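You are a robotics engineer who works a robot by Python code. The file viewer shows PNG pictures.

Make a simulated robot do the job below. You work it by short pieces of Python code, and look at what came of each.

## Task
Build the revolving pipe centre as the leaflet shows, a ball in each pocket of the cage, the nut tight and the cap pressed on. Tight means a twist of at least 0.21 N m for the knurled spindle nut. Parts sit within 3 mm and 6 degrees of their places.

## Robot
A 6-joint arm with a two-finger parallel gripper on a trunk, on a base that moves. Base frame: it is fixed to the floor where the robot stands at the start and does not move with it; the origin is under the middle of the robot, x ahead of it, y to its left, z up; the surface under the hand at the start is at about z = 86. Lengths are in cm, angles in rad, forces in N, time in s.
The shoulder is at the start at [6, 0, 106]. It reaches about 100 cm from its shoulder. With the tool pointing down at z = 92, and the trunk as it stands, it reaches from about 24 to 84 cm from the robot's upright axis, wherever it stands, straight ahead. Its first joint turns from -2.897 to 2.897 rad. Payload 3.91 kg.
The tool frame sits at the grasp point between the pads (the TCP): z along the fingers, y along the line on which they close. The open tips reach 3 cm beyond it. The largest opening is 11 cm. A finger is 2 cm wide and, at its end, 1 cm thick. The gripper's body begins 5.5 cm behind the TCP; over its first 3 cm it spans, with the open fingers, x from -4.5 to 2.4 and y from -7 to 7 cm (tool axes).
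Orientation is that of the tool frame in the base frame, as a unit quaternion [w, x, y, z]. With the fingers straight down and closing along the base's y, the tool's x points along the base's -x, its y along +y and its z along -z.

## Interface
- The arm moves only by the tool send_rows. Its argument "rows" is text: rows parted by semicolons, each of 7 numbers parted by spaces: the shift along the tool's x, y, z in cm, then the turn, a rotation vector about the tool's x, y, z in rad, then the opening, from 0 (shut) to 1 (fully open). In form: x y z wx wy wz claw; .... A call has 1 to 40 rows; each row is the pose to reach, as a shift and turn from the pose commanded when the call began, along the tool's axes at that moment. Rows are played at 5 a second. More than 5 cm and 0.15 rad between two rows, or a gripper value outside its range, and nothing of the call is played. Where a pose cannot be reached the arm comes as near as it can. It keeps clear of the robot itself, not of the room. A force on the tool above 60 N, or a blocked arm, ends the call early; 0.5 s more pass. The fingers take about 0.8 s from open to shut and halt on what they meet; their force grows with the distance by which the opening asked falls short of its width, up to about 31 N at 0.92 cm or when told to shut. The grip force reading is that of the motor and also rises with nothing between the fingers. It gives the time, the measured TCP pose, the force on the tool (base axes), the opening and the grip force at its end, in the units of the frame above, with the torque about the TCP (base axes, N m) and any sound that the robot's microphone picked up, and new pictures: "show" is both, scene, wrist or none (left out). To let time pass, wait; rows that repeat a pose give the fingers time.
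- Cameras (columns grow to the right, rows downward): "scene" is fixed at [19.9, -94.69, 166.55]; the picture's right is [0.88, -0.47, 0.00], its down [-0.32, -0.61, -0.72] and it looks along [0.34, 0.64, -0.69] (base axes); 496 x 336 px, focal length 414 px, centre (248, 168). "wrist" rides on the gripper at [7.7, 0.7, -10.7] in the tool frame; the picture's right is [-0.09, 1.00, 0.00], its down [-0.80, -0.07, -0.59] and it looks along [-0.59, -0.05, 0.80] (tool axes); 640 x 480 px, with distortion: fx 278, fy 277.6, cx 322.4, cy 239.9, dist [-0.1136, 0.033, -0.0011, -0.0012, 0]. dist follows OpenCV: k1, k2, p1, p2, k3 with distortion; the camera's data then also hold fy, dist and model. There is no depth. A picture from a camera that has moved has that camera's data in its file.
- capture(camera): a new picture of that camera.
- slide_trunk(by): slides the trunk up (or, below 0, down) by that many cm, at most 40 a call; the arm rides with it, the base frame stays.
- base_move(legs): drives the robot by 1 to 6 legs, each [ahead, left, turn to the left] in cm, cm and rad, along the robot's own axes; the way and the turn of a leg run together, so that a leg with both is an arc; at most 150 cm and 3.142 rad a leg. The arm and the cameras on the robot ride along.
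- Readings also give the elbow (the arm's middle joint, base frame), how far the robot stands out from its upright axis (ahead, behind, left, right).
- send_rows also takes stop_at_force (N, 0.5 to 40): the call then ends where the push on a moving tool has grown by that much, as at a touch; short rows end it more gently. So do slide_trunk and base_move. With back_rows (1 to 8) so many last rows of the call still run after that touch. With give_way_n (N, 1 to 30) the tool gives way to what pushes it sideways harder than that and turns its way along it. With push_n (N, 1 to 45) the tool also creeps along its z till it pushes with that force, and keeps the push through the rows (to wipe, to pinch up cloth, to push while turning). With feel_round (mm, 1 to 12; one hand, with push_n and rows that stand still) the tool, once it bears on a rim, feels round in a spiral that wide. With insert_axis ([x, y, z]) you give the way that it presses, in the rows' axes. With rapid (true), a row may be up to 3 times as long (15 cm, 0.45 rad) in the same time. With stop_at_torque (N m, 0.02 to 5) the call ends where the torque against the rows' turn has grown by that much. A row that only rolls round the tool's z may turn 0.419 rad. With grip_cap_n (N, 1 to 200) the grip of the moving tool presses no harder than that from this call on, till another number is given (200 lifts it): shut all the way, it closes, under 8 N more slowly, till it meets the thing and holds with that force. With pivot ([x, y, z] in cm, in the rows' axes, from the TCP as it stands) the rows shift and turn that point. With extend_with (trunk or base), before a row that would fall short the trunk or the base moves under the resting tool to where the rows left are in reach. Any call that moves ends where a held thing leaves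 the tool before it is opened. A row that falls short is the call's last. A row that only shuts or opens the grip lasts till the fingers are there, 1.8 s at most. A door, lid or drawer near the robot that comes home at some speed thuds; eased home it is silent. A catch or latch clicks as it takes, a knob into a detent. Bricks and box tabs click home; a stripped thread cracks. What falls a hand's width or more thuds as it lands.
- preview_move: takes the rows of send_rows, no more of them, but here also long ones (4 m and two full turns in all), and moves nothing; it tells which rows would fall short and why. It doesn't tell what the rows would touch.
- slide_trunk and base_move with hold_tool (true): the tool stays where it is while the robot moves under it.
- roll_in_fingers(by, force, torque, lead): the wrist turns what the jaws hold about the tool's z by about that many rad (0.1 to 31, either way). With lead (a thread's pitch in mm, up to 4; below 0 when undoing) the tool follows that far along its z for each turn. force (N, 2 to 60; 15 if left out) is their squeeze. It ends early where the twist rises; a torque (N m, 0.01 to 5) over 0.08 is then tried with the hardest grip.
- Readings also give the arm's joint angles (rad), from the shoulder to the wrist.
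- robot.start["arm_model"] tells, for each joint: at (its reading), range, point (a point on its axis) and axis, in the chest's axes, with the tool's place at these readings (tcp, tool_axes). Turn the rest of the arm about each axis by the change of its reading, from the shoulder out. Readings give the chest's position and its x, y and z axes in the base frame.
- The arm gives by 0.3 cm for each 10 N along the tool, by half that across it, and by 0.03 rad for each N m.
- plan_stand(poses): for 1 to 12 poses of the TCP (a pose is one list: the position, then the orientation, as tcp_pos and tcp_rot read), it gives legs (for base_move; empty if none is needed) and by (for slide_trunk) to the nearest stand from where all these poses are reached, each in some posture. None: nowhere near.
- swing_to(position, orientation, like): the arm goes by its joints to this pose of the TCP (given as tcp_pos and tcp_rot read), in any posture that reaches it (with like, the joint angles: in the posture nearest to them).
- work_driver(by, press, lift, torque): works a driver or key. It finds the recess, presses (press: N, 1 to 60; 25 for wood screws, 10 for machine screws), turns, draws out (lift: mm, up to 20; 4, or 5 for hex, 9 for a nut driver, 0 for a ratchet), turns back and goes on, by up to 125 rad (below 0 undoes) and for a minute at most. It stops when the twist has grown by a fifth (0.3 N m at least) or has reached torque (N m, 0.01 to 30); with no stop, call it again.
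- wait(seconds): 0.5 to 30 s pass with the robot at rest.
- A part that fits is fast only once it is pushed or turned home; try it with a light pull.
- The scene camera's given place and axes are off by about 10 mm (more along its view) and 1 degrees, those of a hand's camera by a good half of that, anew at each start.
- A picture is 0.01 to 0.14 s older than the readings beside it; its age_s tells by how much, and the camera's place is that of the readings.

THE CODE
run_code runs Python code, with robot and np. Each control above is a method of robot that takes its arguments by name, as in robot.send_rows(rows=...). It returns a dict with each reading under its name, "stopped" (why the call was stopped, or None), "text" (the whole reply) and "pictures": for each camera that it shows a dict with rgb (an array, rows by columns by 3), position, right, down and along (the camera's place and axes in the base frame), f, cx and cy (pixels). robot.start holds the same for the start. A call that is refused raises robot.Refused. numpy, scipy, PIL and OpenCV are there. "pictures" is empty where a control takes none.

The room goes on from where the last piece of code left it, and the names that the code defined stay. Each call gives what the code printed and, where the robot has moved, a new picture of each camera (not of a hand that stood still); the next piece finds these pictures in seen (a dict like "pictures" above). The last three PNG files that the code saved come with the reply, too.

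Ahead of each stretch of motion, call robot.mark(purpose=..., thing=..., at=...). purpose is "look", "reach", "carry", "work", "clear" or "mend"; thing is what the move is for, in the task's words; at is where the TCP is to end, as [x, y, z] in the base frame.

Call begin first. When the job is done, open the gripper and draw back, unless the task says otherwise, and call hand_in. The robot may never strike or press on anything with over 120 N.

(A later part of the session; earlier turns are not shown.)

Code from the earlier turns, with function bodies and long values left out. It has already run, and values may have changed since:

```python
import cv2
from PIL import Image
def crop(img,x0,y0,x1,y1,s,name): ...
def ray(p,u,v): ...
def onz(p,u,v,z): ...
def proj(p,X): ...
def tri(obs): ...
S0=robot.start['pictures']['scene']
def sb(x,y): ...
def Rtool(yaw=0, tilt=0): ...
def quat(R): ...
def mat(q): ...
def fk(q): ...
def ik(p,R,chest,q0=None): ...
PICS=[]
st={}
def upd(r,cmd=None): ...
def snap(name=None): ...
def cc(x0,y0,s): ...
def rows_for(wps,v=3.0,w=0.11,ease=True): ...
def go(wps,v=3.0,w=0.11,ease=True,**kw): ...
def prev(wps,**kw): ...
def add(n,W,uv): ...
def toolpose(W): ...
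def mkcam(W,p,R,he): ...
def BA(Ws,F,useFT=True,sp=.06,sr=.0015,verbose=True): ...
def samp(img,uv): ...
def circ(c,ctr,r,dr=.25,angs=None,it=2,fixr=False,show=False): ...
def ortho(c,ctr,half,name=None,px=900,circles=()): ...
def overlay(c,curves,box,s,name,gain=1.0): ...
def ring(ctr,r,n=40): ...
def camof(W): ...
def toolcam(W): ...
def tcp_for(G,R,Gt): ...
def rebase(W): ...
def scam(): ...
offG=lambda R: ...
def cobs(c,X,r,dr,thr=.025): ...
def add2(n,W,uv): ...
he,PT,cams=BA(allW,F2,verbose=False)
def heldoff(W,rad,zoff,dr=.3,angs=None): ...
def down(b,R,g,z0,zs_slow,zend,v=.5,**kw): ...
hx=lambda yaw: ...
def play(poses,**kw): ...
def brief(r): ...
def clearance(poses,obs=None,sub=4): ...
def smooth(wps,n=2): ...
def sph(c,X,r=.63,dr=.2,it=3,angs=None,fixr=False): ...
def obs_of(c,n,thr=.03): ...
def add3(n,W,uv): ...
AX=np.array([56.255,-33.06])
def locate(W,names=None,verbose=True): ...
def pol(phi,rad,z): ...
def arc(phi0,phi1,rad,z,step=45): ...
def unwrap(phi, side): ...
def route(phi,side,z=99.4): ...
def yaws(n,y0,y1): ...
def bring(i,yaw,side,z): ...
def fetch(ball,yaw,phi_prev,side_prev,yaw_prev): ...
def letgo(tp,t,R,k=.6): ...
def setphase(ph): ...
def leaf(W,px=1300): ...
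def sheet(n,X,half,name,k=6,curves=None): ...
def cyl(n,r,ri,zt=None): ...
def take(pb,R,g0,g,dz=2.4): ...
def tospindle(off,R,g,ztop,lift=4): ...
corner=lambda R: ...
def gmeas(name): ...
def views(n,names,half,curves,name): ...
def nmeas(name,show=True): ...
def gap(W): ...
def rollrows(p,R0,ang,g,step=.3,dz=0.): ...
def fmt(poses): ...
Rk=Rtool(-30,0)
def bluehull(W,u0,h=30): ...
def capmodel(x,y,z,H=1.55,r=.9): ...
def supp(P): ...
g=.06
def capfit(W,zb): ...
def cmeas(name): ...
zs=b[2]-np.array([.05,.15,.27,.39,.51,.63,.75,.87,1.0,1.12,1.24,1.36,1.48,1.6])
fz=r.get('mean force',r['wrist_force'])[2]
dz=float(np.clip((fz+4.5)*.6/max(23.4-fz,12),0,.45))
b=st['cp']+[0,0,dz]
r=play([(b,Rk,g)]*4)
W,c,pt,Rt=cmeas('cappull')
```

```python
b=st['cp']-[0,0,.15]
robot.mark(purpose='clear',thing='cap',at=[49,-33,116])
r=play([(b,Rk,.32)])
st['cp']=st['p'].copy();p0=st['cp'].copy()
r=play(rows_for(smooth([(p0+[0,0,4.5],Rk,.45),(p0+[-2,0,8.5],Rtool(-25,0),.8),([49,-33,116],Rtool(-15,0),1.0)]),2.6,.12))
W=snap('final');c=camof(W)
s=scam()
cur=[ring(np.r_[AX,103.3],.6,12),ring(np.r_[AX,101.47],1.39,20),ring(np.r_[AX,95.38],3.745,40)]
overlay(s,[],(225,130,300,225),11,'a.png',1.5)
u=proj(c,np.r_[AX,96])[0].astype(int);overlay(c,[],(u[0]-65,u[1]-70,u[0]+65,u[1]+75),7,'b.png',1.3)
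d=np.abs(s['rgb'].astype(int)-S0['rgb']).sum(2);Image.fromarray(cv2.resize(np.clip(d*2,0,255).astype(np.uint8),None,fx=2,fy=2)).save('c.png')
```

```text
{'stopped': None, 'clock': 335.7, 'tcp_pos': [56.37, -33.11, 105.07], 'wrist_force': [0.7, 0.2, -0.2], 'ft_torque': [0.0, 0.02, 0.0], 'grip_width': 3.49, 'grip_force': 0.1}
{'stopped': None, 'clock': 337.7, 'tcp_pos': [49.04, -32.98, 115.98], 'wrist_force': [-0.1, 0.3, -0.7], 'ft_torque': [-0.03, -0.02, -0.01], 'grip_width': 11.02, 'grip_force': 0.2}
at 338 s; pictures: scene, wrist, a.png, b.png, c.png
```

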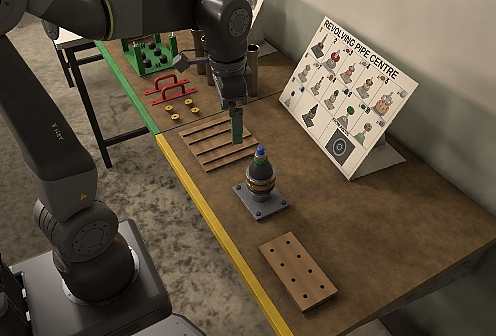

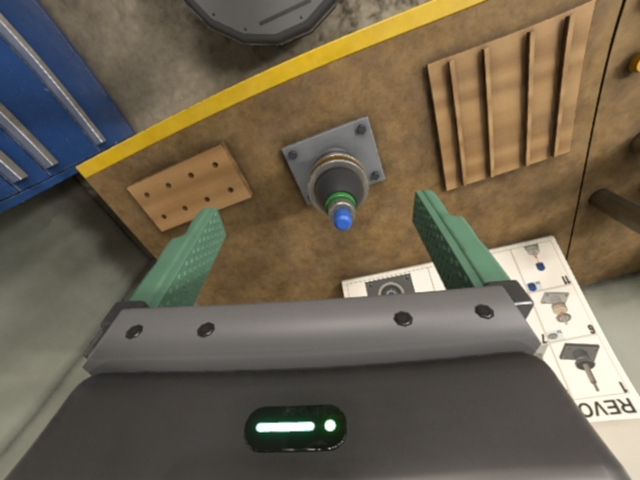

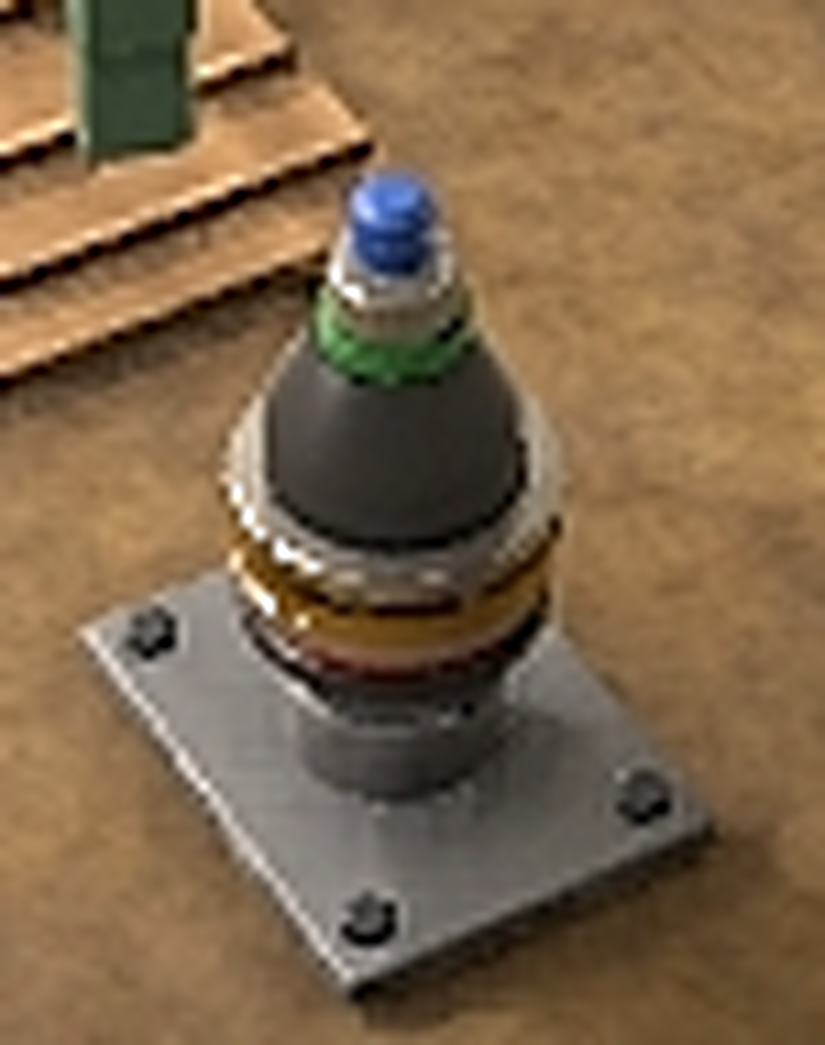

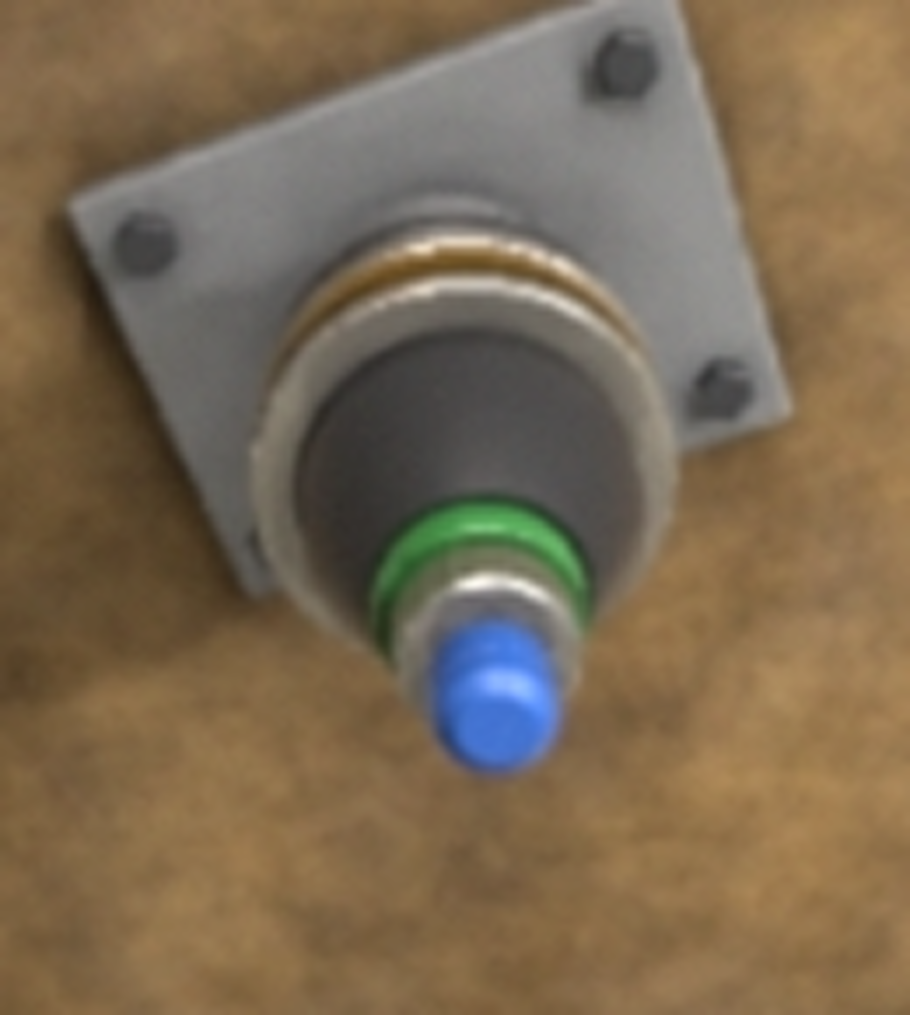

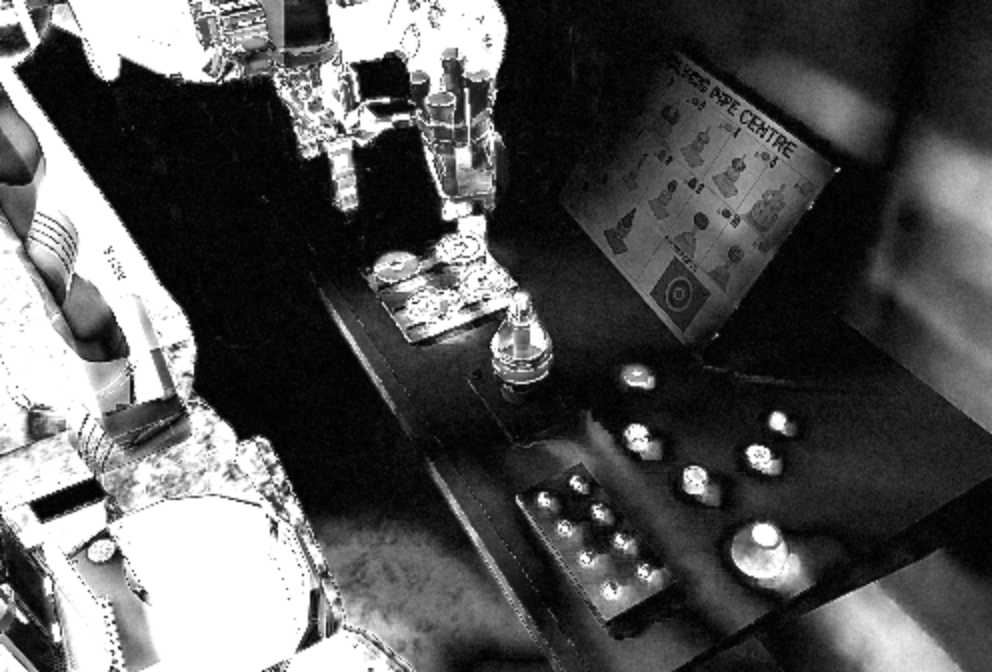

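```python
byname={p['name']:p for p in PICS}
ims=[]
for n in('overspindle','cagedown','race2hover','race2held','race2hover2','final'):
    cN=camof(byname[n]);im=ortho(cN,[57,-7.7,86.6],13,None,px=480,circles=[(*PT['tc0'][:2],.3),(*PT['tc1'][:2],.3)]);cv2.putText(im,n,(5,15),0,.5,(255,255,255));ims.append(im)
Image.fromarray(np.vstack([np.hstack(ims[:3]),np.hstack(ims[3:])])).save('a.png')
ortho(c,[52,-56,87.5],11,'b.png',px=600,circles=[(*PT['b%d'%i][:2],.45) for i in range(8)]);
```

```text
at 338 s; pictures: a.png, b.png
```

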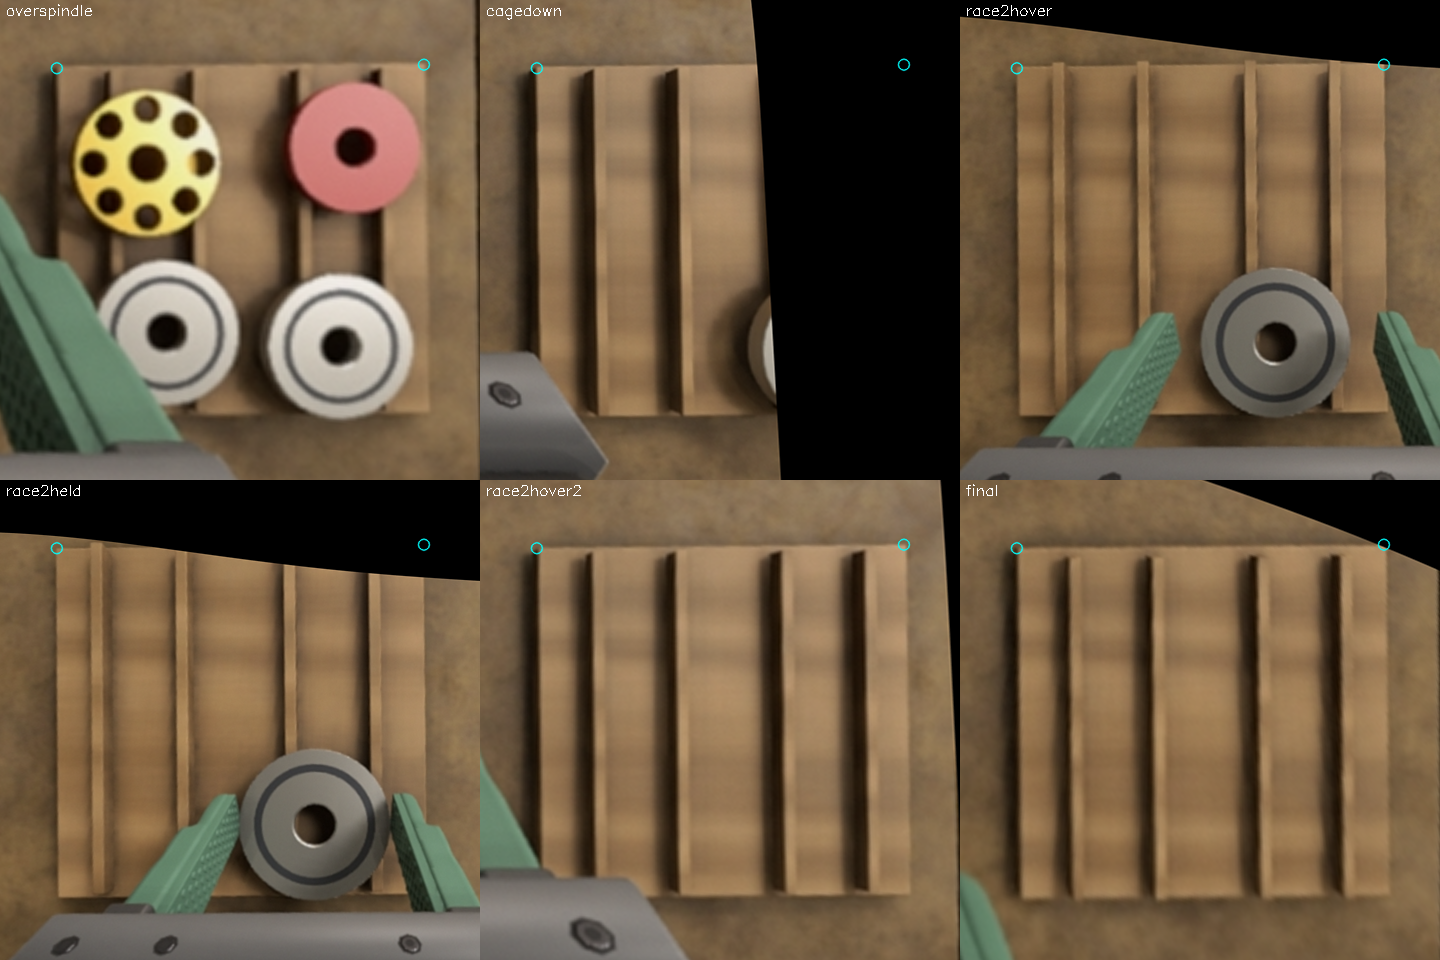

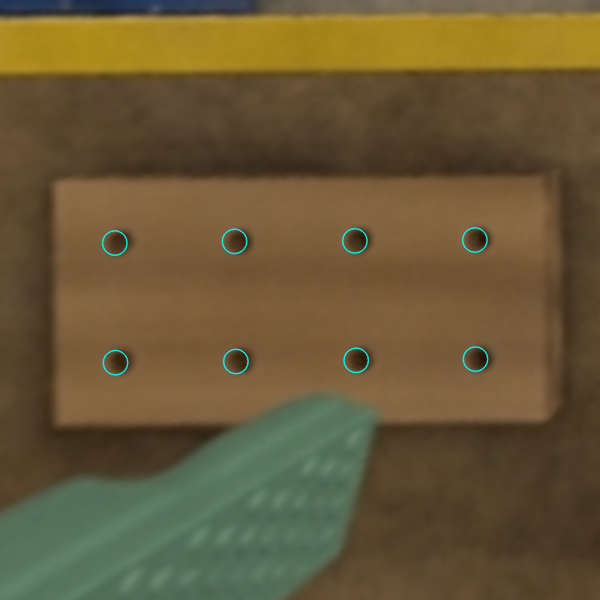

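Request:
hand_in()

```text
Handed in.
```

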